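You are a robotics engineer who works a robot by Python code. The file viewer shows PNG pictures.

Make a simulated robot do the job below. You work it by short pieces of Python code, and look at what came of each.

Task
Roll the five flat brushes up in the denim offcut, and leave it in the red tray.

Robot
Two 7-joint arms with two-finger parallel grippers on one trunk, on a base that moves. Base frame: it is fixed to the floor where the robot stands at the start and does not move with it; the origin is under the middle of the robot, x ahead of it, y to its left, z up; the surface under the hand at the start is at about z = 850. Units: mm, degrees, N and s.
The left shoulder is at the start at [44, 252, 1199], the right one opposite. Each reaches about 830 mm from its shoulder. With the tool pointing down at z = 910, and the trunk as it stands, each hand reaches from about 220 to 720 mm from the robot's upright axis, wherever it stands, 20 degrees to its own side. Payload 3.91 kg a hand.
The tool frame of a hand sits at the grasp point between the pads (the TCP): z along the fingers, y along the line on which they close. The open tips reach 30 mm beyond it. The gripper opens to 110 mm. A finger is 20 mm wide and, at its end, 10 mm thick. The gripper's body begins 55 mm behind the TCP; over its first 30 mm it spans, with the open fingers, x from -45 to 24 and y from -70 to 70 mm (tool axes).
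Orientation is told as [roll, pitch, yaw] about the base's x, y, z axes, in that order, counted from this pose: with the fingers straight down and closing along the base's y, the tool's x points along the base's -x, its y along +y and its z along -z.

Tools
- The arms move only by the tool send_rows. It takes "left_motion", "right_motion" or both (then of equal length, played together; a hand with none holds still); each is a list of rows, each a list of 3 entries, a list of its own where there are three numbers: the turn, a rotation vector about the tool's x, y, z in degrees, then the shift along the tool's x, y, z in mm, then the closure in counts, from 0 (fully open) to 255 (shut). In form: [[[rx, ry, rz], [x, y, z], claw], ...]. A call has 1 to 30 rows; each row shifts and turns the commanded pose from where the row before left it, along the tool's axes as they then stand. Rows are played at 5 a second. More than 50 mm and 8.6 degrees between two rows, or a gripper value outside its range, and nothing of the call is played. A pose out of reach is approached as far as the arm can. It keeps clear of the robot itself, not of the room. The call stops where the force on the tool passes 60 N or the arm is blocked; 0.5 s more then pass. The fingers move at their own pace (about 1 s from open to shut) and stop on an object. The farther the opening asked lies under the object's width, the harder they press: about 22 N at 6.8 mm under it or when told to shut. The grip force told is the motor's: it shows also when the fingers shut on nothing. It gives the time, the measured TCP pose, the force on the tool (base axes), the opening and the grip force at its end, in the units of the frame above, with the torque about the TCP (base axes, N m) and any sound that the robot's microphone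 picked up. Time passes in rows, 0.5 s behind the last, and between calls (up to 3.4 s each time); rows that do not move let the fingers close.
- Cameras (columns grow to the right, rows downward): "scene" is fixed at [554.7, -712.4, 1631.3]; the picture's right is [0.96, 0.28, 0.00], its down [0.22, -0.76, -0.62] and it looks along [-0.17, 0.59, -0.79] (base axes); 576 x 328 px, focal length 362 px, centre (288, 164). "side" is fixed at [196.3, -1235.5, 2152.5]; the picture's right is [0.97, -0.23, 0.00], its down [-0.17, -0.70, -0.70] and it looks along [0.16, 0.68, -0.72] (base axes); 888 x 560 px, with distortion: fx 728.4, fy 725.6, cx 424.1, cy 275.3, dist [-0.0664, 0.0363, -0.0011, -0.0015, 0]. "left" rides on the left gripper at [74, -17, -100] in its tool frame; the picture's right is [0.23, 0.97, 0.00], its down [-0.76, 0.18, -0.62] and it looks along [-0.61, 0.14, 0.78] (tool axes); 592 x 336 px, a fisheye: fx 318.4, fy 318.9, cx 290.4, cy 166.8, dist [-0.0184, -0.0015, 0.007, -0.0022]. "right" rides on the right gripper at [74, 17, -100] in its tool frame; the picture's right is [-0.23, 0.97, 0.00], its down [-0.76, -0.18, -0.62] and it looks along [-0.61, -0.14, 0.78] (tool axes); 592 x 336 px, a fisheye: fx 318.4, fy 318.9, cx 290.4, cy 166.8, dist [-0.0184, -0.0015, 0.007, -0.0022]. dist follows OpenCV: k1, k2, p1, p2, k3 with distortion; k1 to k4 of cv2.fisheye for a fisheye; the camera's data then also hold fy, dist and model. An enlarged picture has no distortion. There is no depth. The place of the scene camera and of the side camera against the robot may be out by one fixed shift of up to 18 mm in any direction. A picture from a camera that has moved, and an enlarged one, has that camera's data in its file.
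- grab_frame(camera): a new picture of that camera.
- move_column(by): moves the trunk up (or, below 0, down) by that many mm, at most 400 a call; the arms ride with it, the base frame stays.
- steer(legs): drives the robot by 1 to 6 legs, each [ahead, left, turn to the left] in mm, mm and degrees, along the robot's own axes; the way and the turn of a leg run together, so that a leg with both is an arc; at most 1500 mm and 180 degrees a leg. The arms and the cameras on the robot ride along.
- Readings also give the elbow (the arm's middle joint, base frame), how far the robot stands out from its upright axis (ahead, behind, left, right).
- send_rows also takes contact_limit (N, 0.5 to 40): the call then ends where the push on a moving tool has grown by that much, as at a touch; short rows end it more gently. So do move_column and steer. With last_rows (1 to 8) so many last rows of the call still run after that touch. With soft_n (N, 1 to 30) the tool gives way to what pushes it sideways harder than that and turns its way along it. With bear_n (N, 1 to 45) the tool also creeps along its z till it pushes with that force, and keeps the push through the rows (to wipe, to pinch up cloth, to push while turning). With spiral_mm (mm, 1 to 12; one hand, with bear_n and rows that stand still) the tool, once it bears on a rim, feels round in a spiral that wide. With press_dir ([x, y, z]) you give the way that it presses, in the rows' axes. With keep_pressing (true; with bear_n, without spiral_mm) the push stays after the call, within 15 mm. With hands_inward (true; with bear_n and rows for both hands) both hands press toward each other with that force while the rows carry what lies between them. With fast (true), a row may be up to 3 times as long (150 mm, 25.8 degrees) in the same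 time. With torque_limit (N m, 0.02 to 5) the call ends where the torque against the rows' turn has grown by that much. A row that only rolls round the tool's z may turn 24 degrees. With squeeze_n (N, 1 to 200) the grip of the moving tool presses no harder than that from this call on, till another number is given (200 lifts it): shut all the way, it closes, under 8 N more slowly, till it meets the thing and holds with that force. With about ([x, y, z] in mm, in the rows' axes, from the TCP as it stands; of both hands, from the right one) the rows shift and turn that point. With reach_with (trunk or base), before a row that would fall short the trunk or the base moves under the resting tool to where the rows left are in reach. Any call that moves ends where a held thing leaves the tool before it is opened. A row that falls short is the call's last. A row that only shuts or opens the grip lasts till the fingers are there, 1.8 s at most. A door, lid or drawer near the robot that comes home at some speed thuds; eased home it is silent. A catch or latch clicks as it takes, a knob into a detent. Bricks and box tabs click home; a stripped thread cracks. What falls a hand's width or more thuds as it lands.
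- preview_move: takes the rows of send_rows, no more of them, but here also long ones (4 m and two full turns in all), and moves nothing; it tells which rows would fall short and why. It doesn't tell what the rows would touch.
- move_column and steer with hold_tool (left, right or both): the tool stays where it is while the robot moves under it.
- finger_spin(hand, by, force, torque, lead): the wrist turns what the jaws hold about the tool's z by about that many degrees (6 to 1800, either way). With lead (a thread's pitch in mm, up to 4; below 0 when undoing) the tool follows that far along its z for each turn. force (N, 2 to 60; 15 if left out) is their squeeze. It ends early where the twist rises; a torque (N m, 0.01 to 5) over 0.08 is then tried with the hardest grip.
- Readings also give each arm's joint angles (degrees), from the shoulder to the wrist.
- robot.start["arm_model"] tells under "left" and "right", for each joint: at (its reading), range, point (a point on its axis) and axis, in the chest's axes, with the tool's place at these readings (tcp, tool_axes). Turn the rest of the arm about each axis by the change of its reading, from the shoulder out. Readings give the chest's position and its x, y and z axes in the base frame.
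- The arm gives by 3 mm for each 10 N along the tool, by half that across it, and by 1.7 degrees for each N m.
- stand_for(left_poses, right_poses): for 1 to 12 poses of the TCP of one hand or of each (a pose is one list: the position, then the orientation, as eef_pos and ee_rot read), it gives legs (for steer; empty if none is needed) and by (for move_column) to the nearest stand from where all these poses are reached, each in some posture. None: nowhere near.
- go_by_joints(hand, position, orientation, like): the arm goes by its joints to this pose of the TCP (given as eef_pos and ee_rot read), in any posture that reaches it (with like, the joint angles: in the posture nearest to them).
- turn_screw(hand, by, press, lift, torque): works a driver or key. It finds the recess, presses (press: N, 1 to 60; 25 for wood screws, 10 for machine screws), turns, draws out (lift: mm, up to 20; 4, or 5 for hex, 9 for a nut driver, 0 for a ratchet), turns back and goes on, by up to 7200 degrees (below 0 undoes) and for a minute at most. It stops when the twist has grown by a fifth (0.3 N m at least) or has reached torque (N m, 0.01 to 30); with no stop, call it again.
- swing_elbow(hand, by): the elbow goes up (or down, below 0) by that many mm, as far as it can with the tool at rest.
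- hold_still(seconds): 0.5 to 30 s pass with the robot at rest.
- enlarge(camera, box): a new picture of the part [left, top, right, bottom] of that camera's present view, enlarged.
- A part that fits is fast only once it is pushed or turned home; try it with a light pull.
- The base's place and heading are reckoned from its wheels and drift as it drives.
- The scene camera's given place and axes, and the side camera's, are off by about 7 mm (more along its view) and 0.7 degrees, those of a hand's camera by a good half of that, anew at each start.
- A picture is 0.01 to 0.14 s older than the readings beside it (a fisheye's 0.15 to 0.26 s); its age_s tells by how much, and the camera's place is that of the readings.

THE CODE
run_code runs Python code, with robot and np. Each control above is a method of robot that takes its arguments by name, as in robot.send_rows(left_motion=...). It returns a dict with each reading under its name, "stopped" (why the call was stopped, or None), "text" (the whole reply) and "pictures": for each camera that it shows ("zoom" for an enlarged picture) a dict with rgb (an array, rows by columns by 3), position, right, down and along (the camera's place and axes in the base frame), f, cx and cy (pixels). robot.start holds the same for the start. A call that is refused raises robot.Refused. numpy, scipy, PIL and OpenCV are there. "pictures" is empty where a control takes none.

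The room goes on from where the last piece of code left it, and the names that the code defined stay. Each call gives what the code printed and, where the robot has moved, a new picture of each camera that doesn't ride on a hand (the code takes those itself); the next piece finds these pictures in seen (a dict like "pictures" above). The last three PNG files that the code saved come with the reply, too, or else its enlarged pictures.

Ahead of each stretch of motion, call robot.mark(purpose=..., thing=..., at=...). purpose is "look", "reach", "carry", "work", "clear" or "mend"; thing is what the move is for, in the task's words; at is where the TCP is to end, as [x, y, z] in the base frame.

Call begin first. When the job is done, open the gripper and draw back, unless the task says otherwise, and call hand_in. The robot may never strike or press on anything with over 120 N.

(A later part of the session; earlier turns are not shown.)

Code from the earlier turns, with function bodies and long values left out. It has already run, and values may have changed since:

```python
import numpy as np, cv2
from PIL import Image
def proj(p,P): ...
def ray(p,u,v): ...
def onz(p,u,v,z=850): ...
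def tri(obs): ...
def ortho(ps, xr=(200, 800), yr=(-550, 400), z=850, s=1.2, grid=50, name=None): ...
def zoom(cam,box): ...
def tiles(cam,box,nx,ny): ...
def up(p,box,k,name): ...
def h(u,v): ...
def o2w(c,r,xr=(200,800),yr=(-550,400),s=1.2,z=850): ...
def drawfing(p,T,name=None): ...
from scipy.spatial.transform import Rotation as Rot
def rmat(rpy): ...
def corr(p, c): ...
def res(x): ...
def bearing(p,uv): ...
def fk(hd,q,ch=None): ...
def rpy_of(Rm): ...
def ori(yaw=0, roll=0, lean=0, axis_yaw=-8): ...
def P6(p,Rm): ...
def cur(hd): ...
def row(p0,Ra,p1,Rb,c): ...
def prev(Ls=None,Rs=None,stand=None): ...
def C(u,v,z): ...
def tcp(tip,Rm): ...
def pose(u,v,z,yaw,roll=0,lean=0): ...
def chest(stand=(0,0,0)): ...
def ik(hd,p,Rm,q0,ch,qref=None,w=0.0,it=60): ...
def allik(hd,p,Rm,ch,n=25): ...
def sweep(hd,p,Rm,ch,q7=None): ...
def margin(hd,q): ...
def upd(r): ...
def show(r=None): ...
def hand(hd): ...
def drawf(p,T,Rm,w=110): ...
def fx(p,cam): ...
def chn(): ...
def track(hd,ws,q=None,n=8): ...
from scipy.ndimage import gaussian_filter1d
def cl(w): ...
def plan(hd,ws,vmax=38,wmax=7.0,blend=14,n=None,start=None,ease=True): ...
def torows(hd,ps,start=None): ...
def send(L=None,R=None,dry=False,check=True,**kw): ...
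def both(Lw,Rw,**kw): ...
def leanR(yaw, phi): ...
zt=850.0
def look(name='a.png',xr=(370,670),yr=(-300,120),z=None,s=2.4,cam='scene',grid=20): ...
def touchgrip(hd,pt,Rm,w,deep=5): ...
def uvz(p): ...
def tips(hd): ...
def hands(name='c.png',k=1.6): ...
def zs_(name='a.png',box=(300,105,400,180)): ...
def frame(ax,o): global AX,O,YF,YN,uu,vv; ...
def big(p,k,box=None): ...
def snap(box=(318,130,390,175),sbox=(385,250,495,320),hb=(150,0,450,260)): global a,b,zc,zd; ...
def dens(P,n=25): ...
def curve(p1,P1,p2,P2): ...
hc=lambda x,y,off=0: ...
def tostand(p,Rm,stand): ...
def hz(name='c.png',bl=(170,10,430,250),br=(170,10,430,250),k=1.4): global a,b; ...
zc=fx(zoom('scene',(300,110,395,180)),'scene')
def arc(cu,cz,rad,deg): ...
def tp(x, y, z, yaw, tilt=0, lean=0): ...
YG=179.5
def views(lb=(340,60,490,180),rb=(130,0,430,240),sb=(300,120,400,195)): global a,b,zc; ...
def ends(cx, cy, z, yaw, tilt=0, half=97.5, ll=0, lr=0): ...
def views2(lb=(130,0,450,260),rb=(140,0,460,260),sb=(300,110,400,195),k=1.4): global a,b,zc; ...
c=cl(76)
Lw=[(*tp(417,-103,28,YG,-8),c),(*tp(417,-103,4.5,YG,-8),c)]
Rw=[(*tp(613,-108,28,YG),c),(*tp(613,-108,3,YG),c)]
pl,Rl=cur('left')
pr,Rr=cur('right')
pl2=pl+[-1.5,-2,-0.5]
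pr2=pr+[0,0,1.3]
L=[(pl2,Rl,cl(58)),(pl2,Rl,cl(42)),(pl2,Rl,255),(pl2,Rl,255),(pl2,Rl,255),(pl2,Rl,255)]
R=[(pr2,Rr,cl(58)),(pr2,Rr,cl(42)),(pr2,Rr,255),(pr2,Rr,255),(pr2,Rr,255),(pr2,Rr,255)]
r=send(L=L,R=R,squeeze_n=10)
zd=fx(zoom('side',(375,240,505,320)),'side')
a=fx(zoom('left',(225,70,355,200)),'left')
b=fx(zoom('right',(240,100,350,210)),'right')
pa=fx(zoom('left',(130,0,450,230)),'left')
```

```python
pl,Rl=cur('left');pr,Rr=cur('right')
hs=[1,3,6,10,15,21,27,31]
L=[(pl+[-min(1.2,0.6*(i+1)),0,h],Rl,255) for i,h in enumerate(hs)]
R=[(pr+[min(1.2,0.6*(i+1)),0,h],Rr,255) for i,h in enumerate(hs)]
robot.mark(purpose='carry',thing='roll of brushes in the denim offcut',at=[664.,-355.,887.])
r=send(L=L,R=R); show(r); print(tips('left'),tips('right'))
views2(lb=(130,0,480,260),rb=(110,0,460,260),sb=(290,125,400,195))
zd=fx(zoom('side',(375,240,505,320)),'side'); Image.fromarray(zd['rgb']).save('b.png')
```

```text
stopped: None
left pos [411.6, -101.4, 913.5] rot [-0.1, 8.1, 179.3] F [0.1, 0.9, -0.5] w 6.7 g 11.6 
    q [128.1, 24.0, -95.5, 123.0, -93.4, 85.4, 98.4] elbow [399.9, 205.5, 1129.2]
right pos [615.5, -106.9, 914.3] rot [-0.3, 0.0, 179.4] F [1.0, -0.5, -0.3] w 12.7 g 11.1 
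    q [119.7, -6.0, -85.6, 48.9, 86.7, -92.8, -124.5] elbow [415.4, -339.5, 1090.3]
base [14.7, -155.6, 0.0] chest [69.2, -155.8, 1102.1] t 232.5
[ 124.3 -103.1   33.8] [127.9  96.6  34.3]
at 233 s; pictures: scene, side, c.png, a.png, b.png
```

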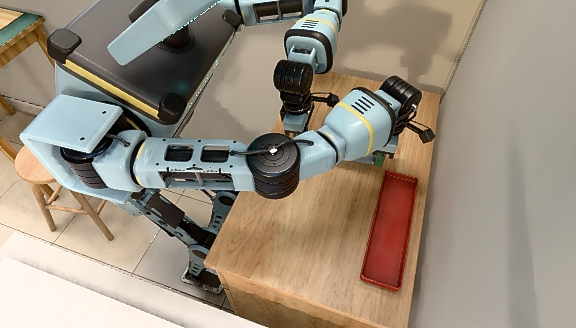

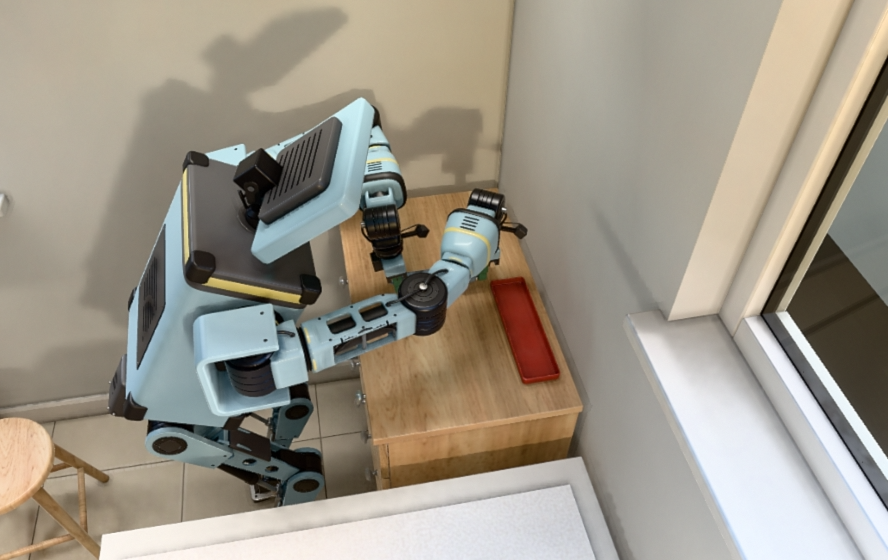

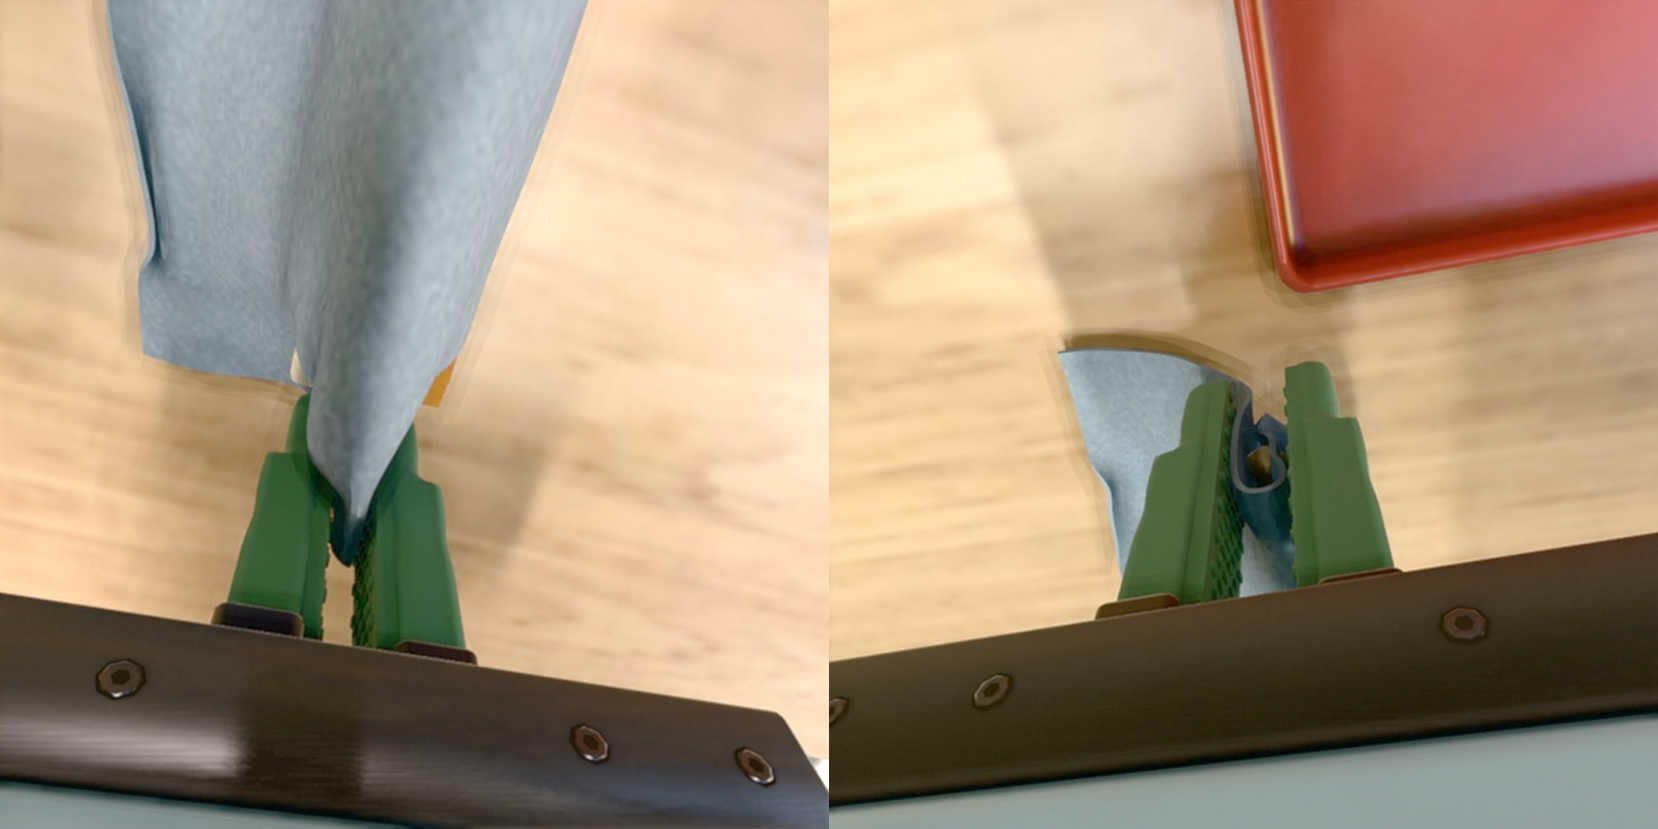

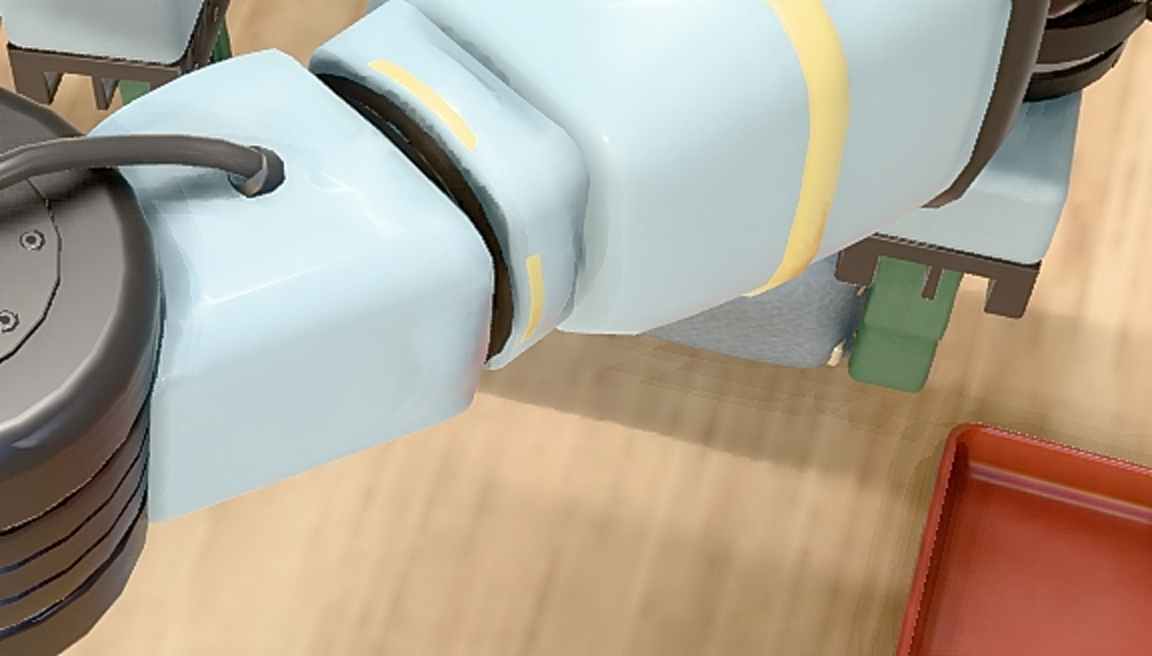

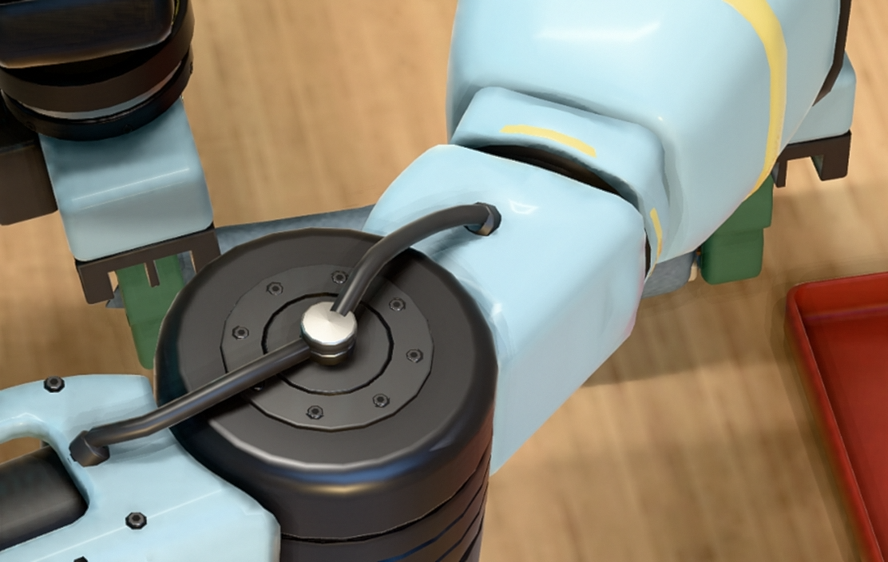

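```python
pl0,Rl0=cur('left');pr0,Rr0=cur('right')
tl=pl0+30*Rl0[:,2]; tr=pr0+30*Rr0[:,2]; M0=(tl+tr)/2; H0=np.degrees(np.arctan2(*(tr-tl)[[1,0]])); print(M0,H0,np.linalg.norm(tr-tl))
def rig(cx,cy,z,h,tilt=0):
    Q=Rot.from_euler('z',h-H0,degrees=True).as_matrix(); d=np.array([np.cos(np.radians(h)),np.sin(np.radians(h)),0])
    Q=Rot.from_rotvec(-d*np.radians(tilt)).as_matrix()@Q; M=np.array([cx,cy,850+z])
    return (M+Q@(pl0-M0),Q@Rl0),(M+Q@(pr0-M0),Q@Rr0)
def rigpath(keys,n,sig=0.08,c=255):
    K=np.array(keys,float); wts=np.array([1,1,1,2.2,2.2]); s=np.r_[0,np.cumsum(np.linalg.norm(np.diff(K,axis=0)*wts,axis=1))]; s/=s[-1]
    t=np.linspace(0,1,201); X=np.stack([np.interp(t,s,K[:,j]) for j in range(5)],1)
    Xp=np.vstack([2*X[0]-X[60:0:-1],X,2*X[-1]-X[-2:-62:-1]]); X=gaussian_filter1d(Xp,sig*200,axis=0)[60:261]
    v=np.ones(n); v[0]=v[-1]=0.3; v[1]=v[-2]=0.6; v[2]=v[-3]=0.85; u=np.cumsum(v)/v.sum()
    P=[[np.interp(x,t,X[:,j]) for j in range(5)] for x in u]; P[-1]=list(K[-1])
    o=[rig(*p) for p in P]
    return [(*x[0],c) for x in o],[(*x[1],c) for x in o],np.array(P)
L,R,P=rigpath([(M0[0],M0[1],M0[2]-850,H0,0),(508,-104,84,H0-3,0),(505,-170,88,-45,0),(535,-230,88,-75,0),(568,-250,84,-93.3,0)],24,sig=0.04)
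print(P); send(L=L,R=R,dry=True)
```

```text
[ 515.7 -104.1  884. ] -1.5329724619606377 199.74640862703137
[[ 515.  -104.1   38.3   -1.8    0. ]
 [ 513.7 -104.1   46.8   -2.3    0. ]
 [ 511.9 -104.1   58.8   -3.1    0. ]
 [ 509.8 -104.8   71.9   -4.3    0. ]
 [ 508.3 -108.1   80.9   -6.8    0. ]
 [ 507.6 -114.9   84.2  -11.2    0. ]
 [ 507.1 -123.3   85.2  -16.4    0. ]
 [ 506.7 -131.9   85.7  -21.7    0. ]
 [ 506.3 -140.6   86.2  -27.     0. ]
 [ 505.9 -149.2   86.7  -32.2    0. ]
 [ 505.6 -157.8   87.3  -37.5    0. ]
 [ 506.  -166.6   87.7  -42.7    0. ]
 [ 508.4 -175.5   87.9  -47.6    0. ]
 [ 512.4 -184.7   88.   -52.3    0. ]
 [ 517.  -194.    88.   -57.     0. ]
 [ 521.6 -203.2   88.   -61.6    0. ]
 [ 526.2 -212.4   88.   -66.2    0. ]
 [ 531.1 -221.4   87.9  -70.9    0. ]
 [ 537.  -229.3   87.6  -75.5    0. ]
 [ 544.6 -235.6   86.8  -80.2    0. ]
 [ 553.  -240.9   85.8  -85.     0. ]
 [ 560.3 -245.3   84.9  -89.     0. ]
 [ 565.4 -248.4   84.3  -91.9    0. ]
 [ 568.  -250.    84.   -93.3    0. ]]
24 rows: every row is in reach
at 233 s; pictures: scene, side
```

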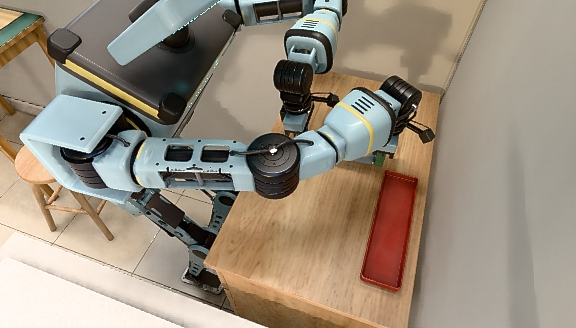

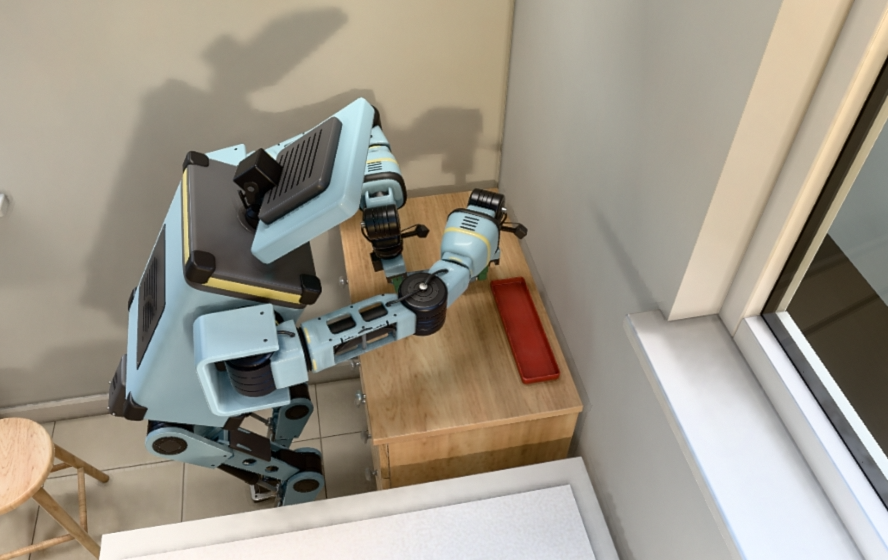

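```python
r=send(L=L,R=R); show(r); print(tips('left'),tips('right'))
def tipb(hd):
    p,Rm=cur(hd); return p+30*Rm[:,2]
print(tipb('left'),tipb('right'),np.linalg.norm(tipb('left')-tipb('right')))
views2(lb=(100,0,480,260),rb=(110,0,490,260),sb=(310,140,430,290))
zd=fx(zoom('side',(440,260,570,395)),'side'); Image.fromarray(big(zd,1.4)).save('b.png')
```

```text
stopped: None
left pos [576.2, -147.3, 963.7] rot [-0.1, 8.2, 87.5] F [0.0, 0.5, -0.3] w 6.1 g 10.3 
    q [124.2, 12.8, -86.2, 76.8, -83.3, 88.4, -28.2] elbow [415.3, 141.6, 1121.5]
right pos [561.0, -350.7, 966.2] rot [-0.3, 0.2, 87.9] F [-0.2, -0.1, -0.7] w 12.0 g 9.4 
    q [122.4, 37.8, -83.0, 94.2, 92.0, -98.1, -31.1] elbow [366.2, -586.4, 1108.7]
base [14.7, -155.6, 0.0] chest [69.2, -155.6, 1104.6] t 238.3
[173.1  57.6  84. ] [372.4  44.4  86.2]
[ 576.1 -151.6  934. ] [ 561.2 -350.8  936.2] 199.80269434564093
at 238 s; pictures: scene, side, c.png, a.png, b.png
```

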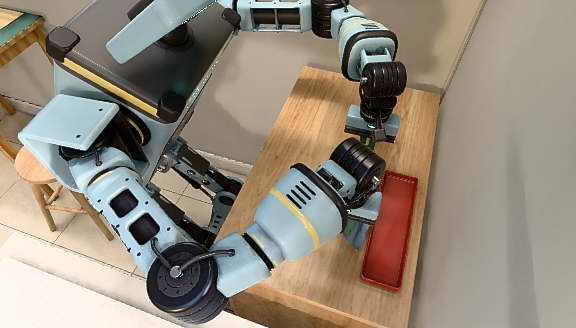

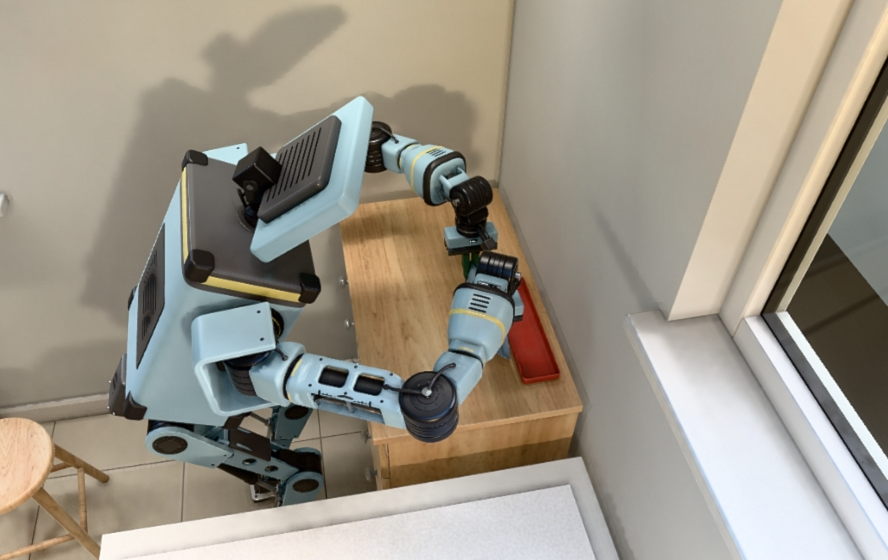

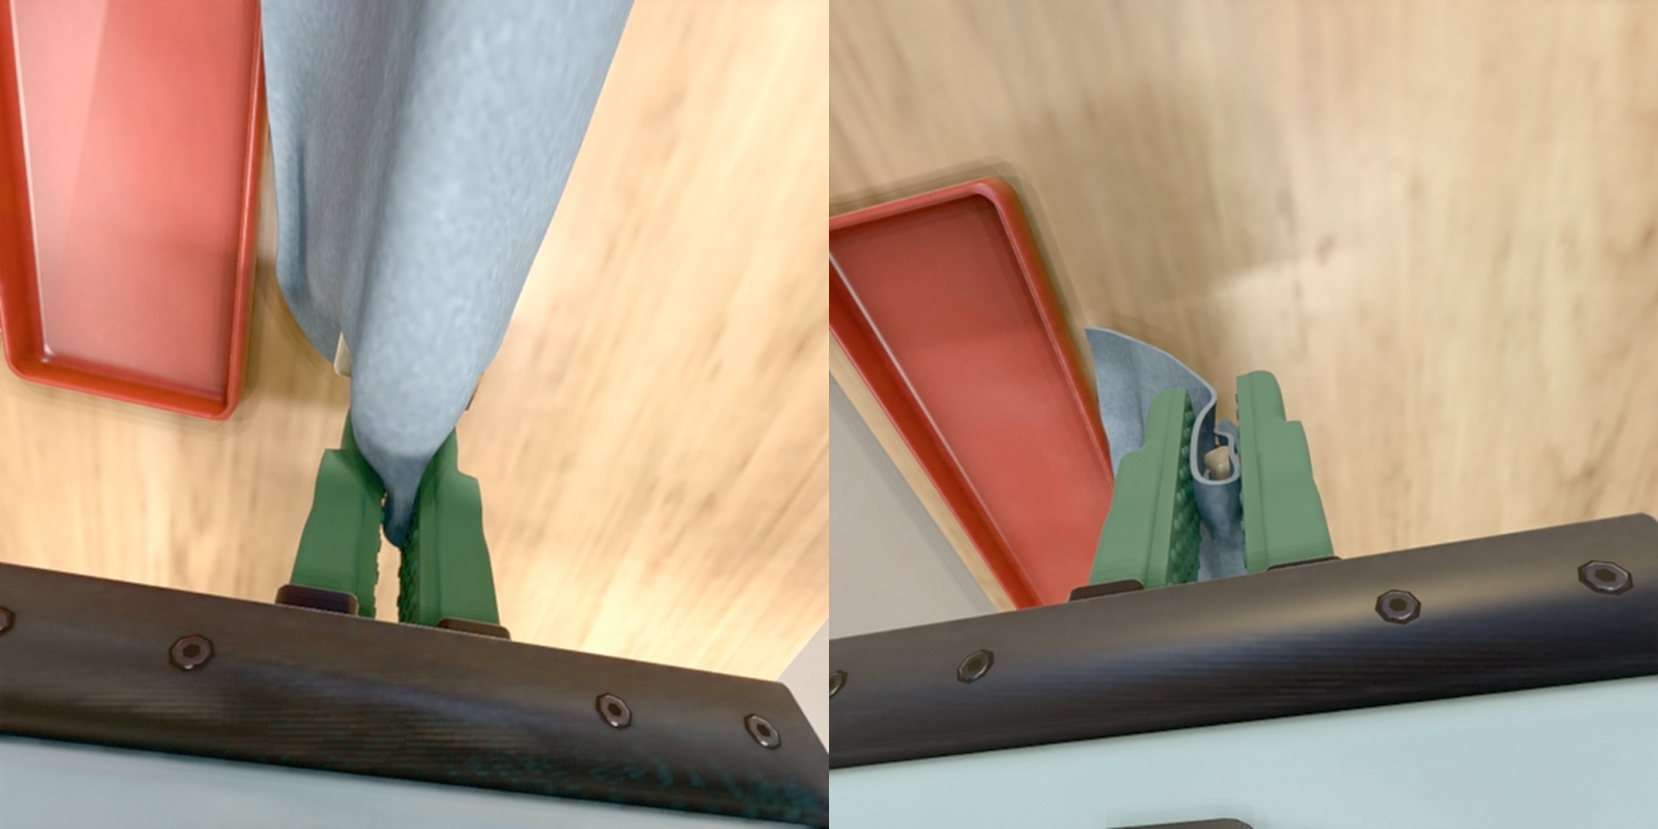

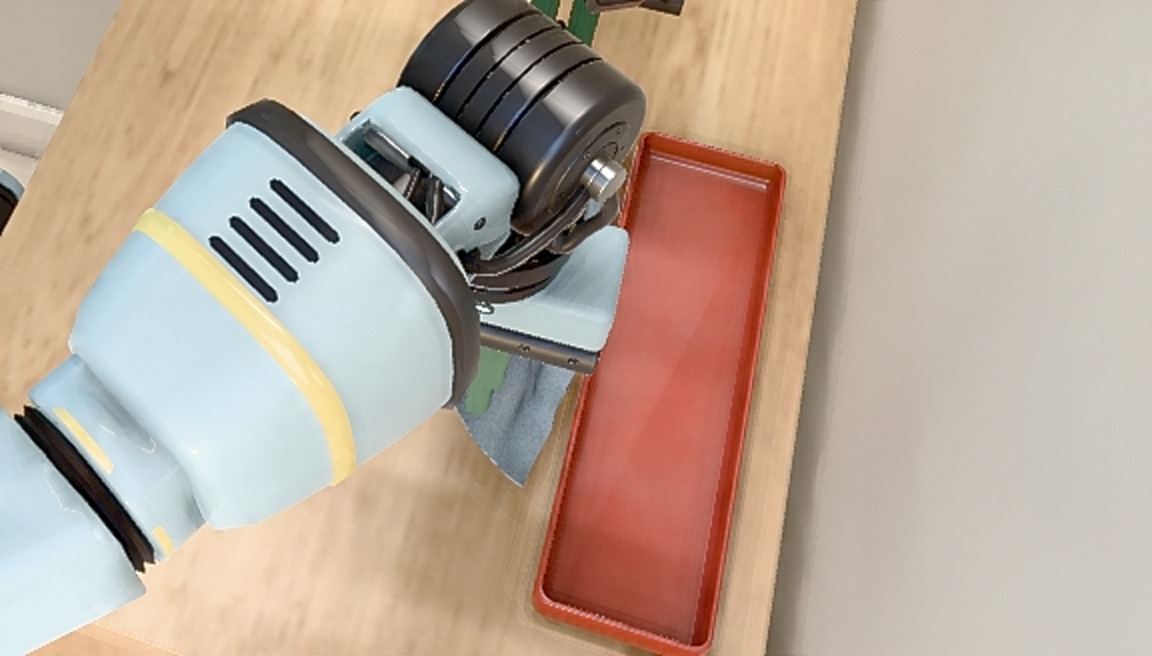

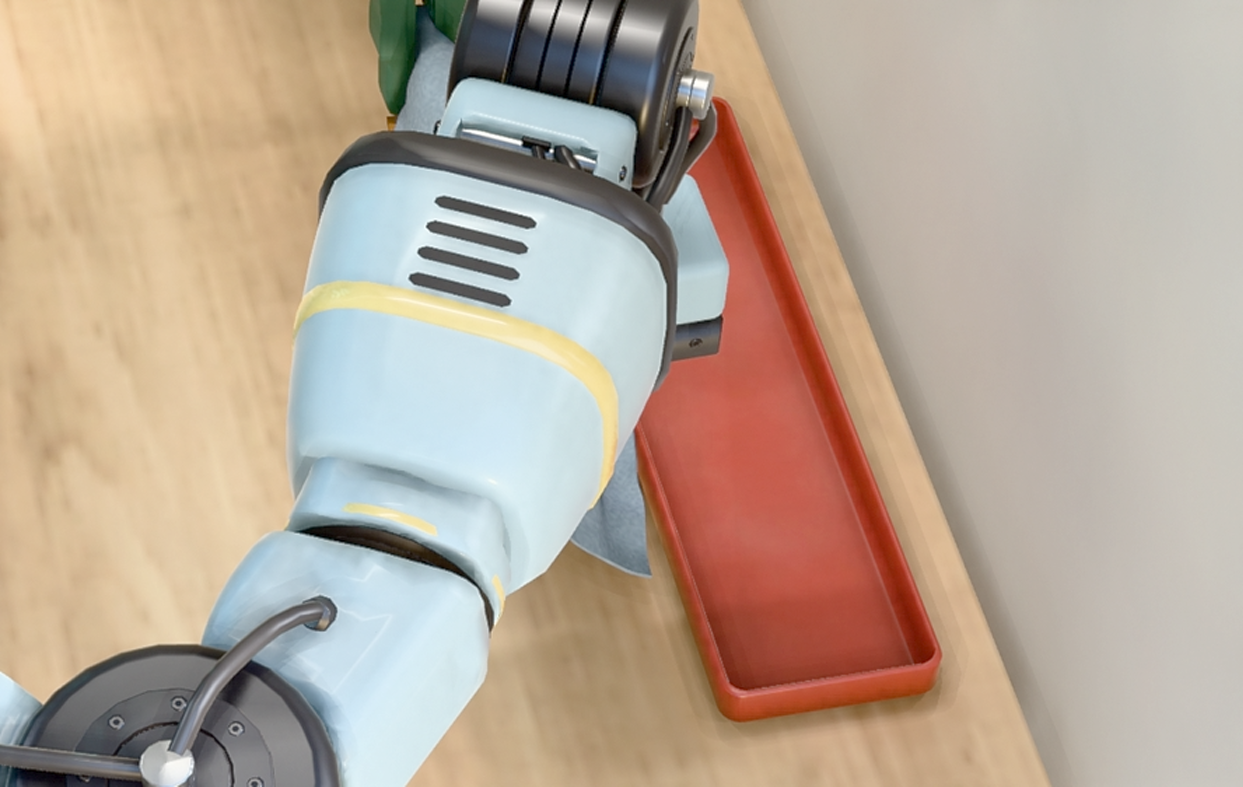

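```python
print(tri([(b,(1087-829)/1.4,328/1.4),(zc,523/2,486/2),(zd,651/1.4,576/1.4)]))
ia=ortho([a],z=zt+22,s=3,xr=(540,760),yr=(-300,-80),grid=20); ib=ortho([b],z=zt+22,s=3,xr=(540,760),yr=(-460,-240),grid=20)
Image.fromarray(np.hstack([ia,ib])).save('a.png')
for tilt in (0,-10,-20):
    seq=[rig(585,-252,45,-93.3,0),rig(630,-254,36,-93.3,0),rig(682,-256,34,-93.3,0),rig(680,-256,12,-93.3,tilt/2),rig(670,-256,10,-93.3,tilt)]
    print(tilt,prev(Ls=[(*s[0],255) for s in seq],Rs=[(*s[1],255) for s in seq]))
```

```text
(array([ 605.3, -364.5,  881.4]), [np.float64(2.0383571123062856), np.float64(0.38909327267611216), np.float64(1.9846958716754661)])
0 every row is in reach
-10 every row is in reach
-20 every row is in reach
at 238 s; pictures: scene, side, a.png
```

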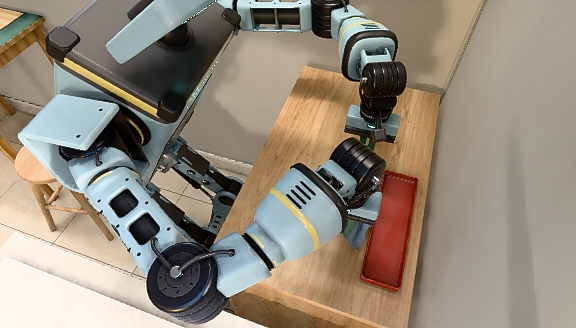

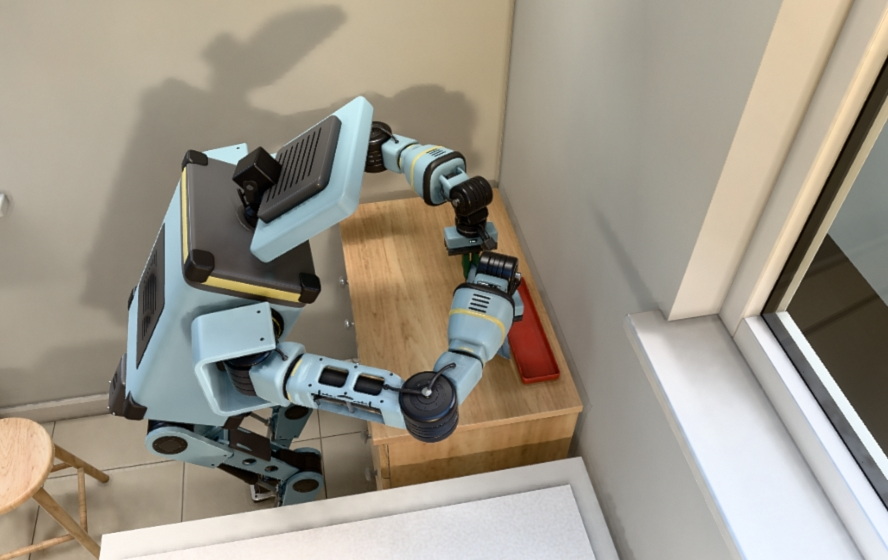

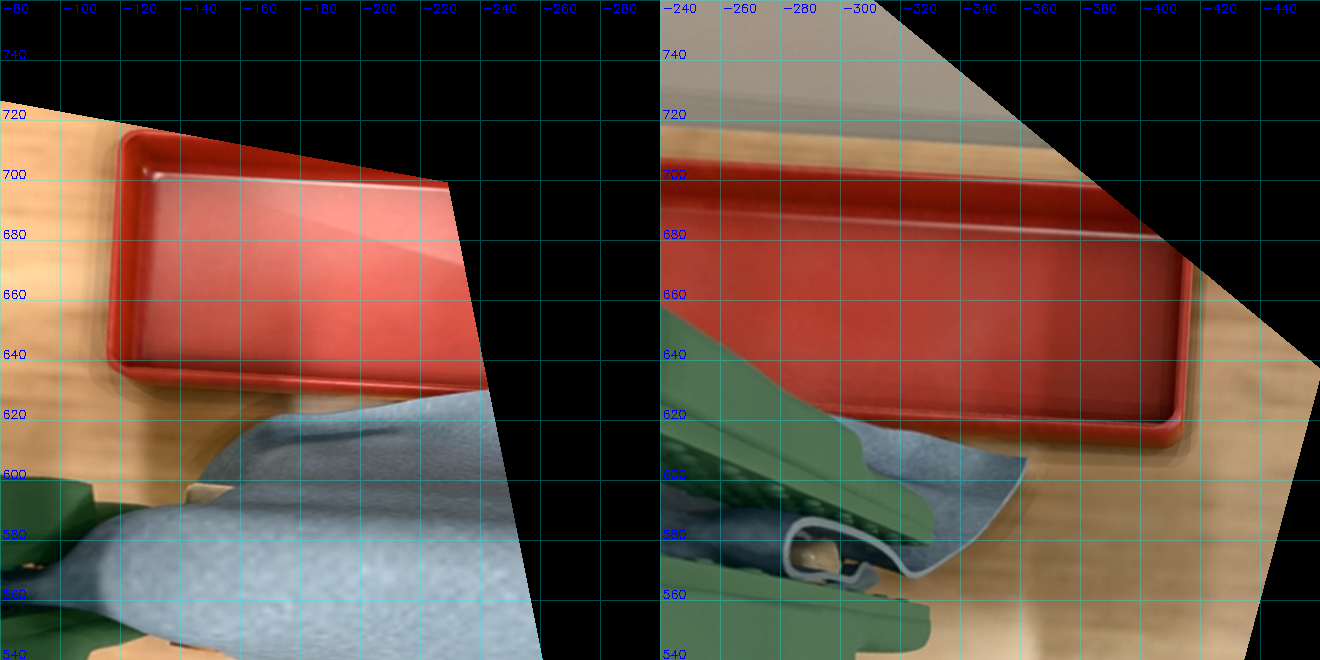

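```python
pl0,Rl0=cur('left');pr0,Rr0=cur('right')
tl=pl0+30*Rl0[:,2]; tr=pr0+30*Rr0[:,2]; M0=(tl+tr)/2; H0=np.degrees(np.arctan2(*(tr-tl)[[1,0]])); print(M0,H0,np.linalg.norm(tr-tl))
L,R,P=rigpath([(M0[0],M0[1],M0[2]-850,H0,0),(562,-253,66,-93.5,0),(570,-255,52,-93.3,0),(615,-258,54,-93.3,0),(642,-260,48,-93.3,0),(668,-261,36,-93.3,0)],16,sig=0.04)
print(P); send(L=L,R=R,dry=True)
seq=[rig(668,-261,36,-93.3),rig(676,-261,28,-93.3),rig(672,-261,8,-93.3,-5)]
print(prev(Ls=[(*s[0],255) for s in seq],Rs=[(*s[1],255) for s in seq]))
```

```text
[ 568.6 -251.2  935.1] -94.28058341006415 199.80269434564093
[[ 567.6 -251.5   82.2  -94.2    0. ]
 [ 565.7 -252.    76.5  -93.9    0. ]
 [ 563.8 -252.8   68.4  -93.6    0. ]
 [ 566.1 -254.    59.5  -93.4    0. ]
 [ 572.5 -255.    53.4  -93.3    0. ]
 [ 582.  -255.8   52.6  -93.3    0. ]
 [ 592.1 -256.5   53.   -93.3    0. ]
 [ 602.3 -257.2   53.4  -93.3    0. ]
 [ 612.5 -257.8   53.6  -93.3    0. ]
 [ 622.6 -258.6   52.3  -93.3    0. ]
 [ 632.5 -259.3   50.1  -93.3    0. ]
 [ 642.3 -259.9   47.4  -93.3    0. ]
 [ 651.7 -260.4   43.5  -93.3    0. ]
 [ 659.6 -260.7   39.9  -93.3    0. ]
 [ 665.2 -260.9   37.3  -93.3    0. ]
 [ 668.  -261.    36.   -93.3    0. ]]
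16 rows: every row is in reach
every row is in reach
at 238 s; pictures: scene, side
```

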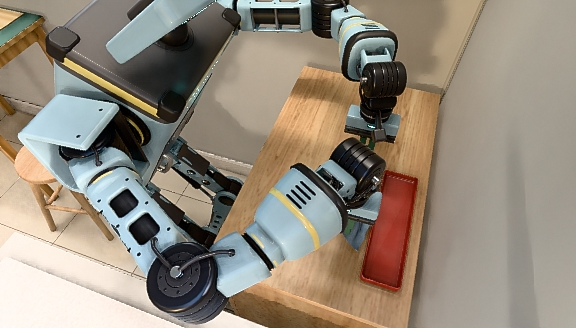

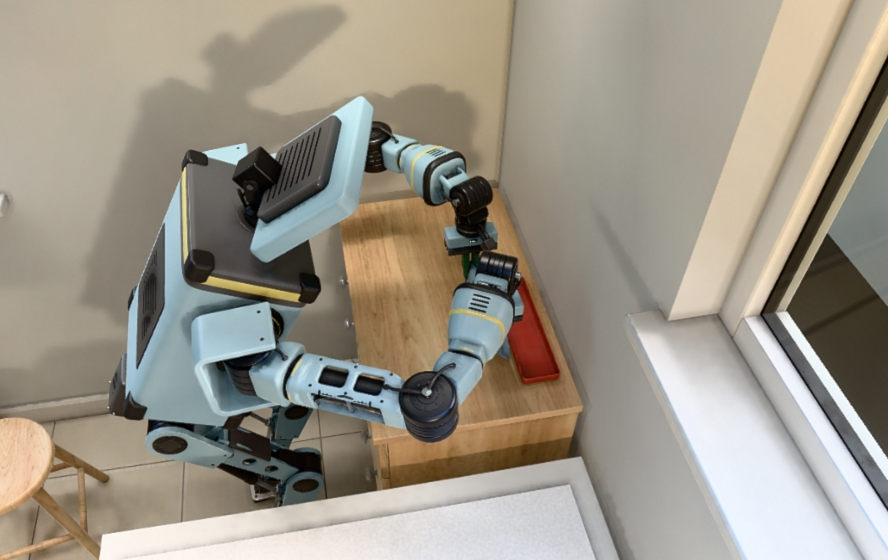

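```python
robot.mark(purpose='carry',thing='roll of brushes in the denim offcut',at=[663.,-361.,889.])
r=send(L=L[:8],R=R[:8]); show(r); print(tipb('left'),tipb('right'),np.linalg.norm(tipb('left')-tipb('right')))
views2(lb=(100,0,480,260),rb=(110,0,490,260),sb=(310,140,430,290))
zd=fx(zoom('side',(440,260,570,395)),'side'); Image.fromarray(big(zd,1.4)).save('b.png')
```

```text
stopped: None
left pos [605.2, -154.5, 930.3] rot [0.0, 8.0, 88.6] F [0.2, 1.3, -1.3] w 6.0 g 9.8 
    q [121.3, 8.8, -87.6, 67.0, -85.5, 86.1, -33.3] elbow [419.0, 118.1, 1103.2]
right pos [596.3, -356.2, 933.4] rot [-0.2, 0.3, 89.0] F [-0.1, -0.2, 0.3] w 12.0 g 9.4 
    q [119.3, 34.7, -83.8, 85.2, 88.5, -95.8, -38.4] elbow [376.6, -569.8, 1094.5]
base [14.8, -155.6, 0.0] chest [69.4, -155.6, 1104.6] t 240.4
[ 605.1 -158.7  900.6] [ 596.4 -356.4  903.4] 197.89604053383476
at 241 s; pictures: scene, side, c.png, a.png, b.png
```

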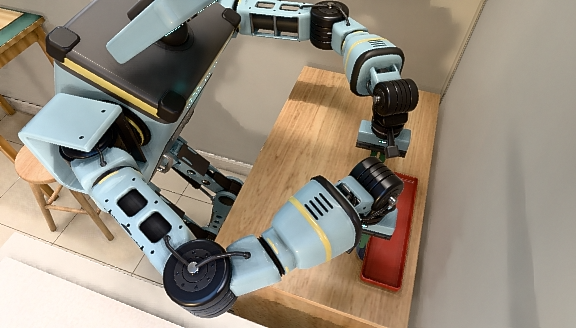

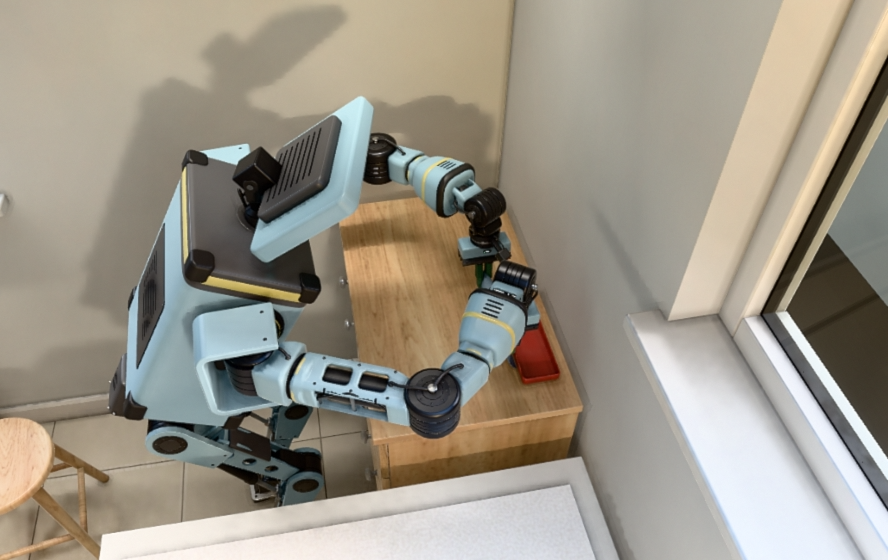

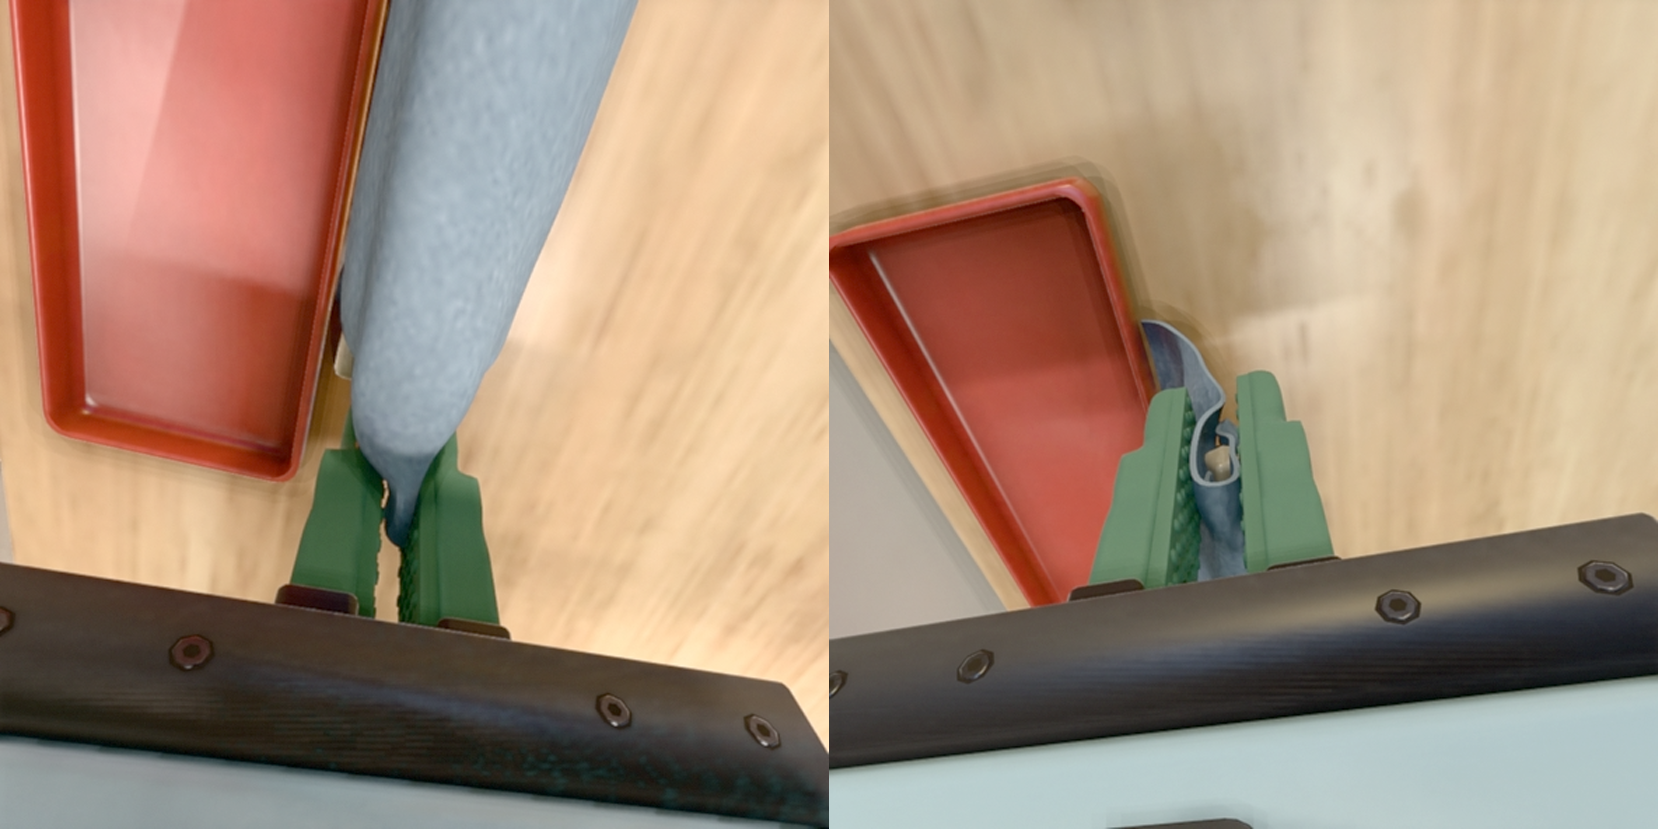

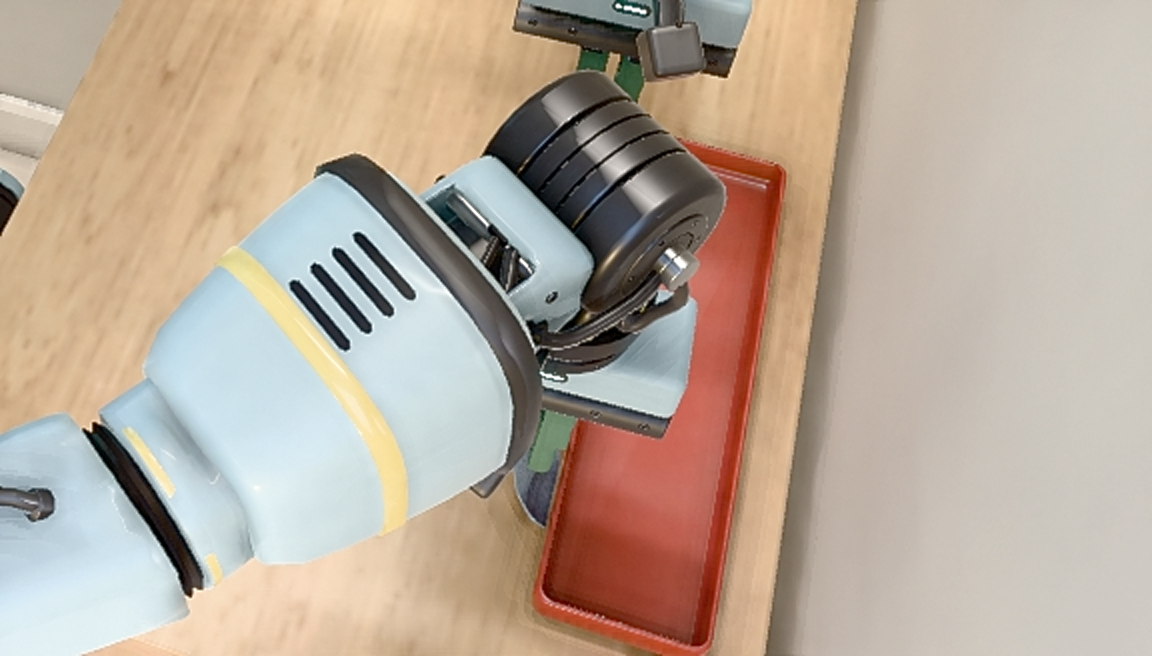

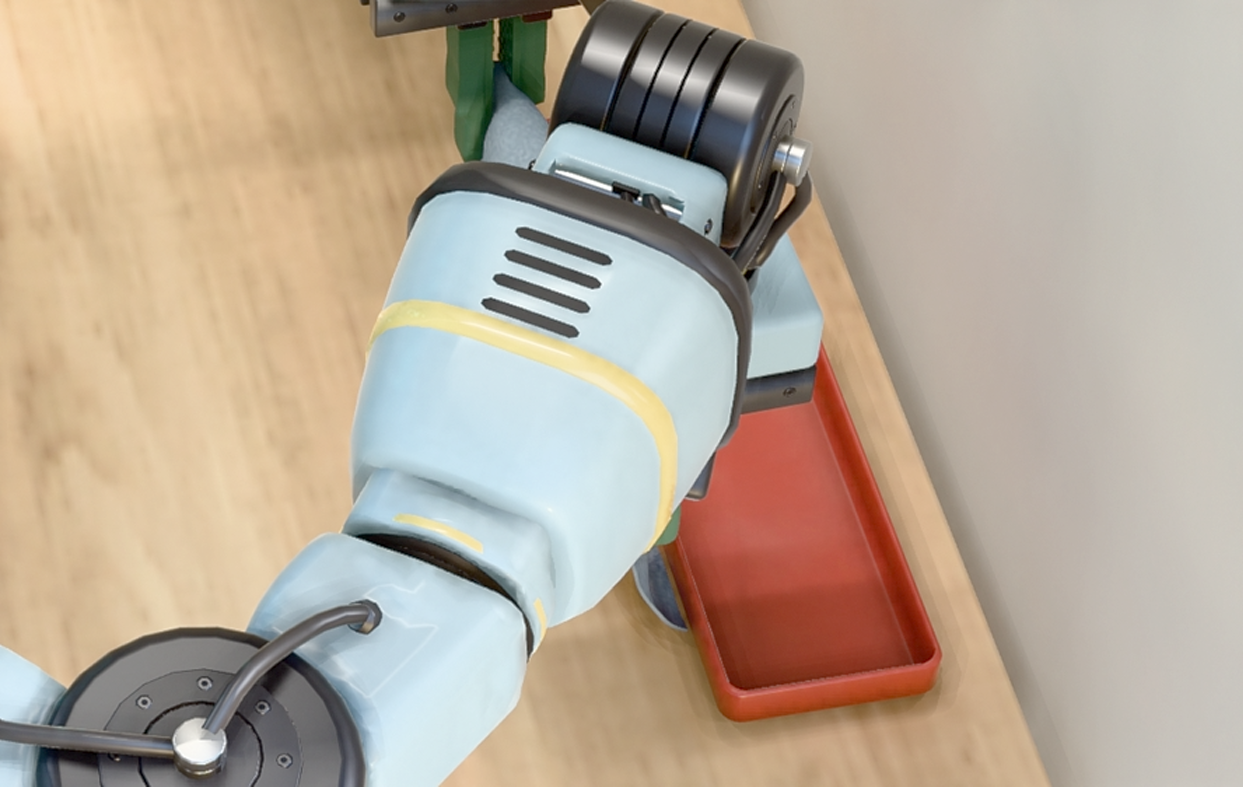

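```python
r=send(L=L[8:],R=R[8:]); show(r); print(tipb('left'),tipb('right'),np.linalg.norm(tipb('left')-tipb('right')))
views2(lb=(100,0,480,260),rb=(110,0,490,260),sb=(320,140,440,295))
zd=fx(zoom('side',(460,260,590,395)),'side'); Image.fromarray(big(zd,1.4)).save('b.png')
```

```text
stopped: None
left pos [674.4, -155.3, 915.6] rot [0.0, 8.1, 88.8] F [0.1, -0.7, -0.6] w 6.0 g 9.9 
    q [120.4, -5.4, -87.4, 32.7, -85.5, 86.7, -53.5] elbow [415.0, 35.9, 1097.6]
right pos [661.6, -362.4, 915.6] rot [-0.2, 0.3, 88.8] F [0.6, 0.7, -0.7] w 12.0 g 10.0 
    q [119.0, 25.5, -85.3, 62.9, 86.9, -93.1, -51.4] elbow [397.2, -524.6, 1090.3]
base [14.7, -155.7, 0.0] chest [68.3, -155.0, 1104.5] t 242.5
[ 674.3 -159.5  885.9] [ 661.7 -362.6  885.6] 203.42456484855097
at 245 s; pictures: scene, side, c.png, a.png, b.png
```

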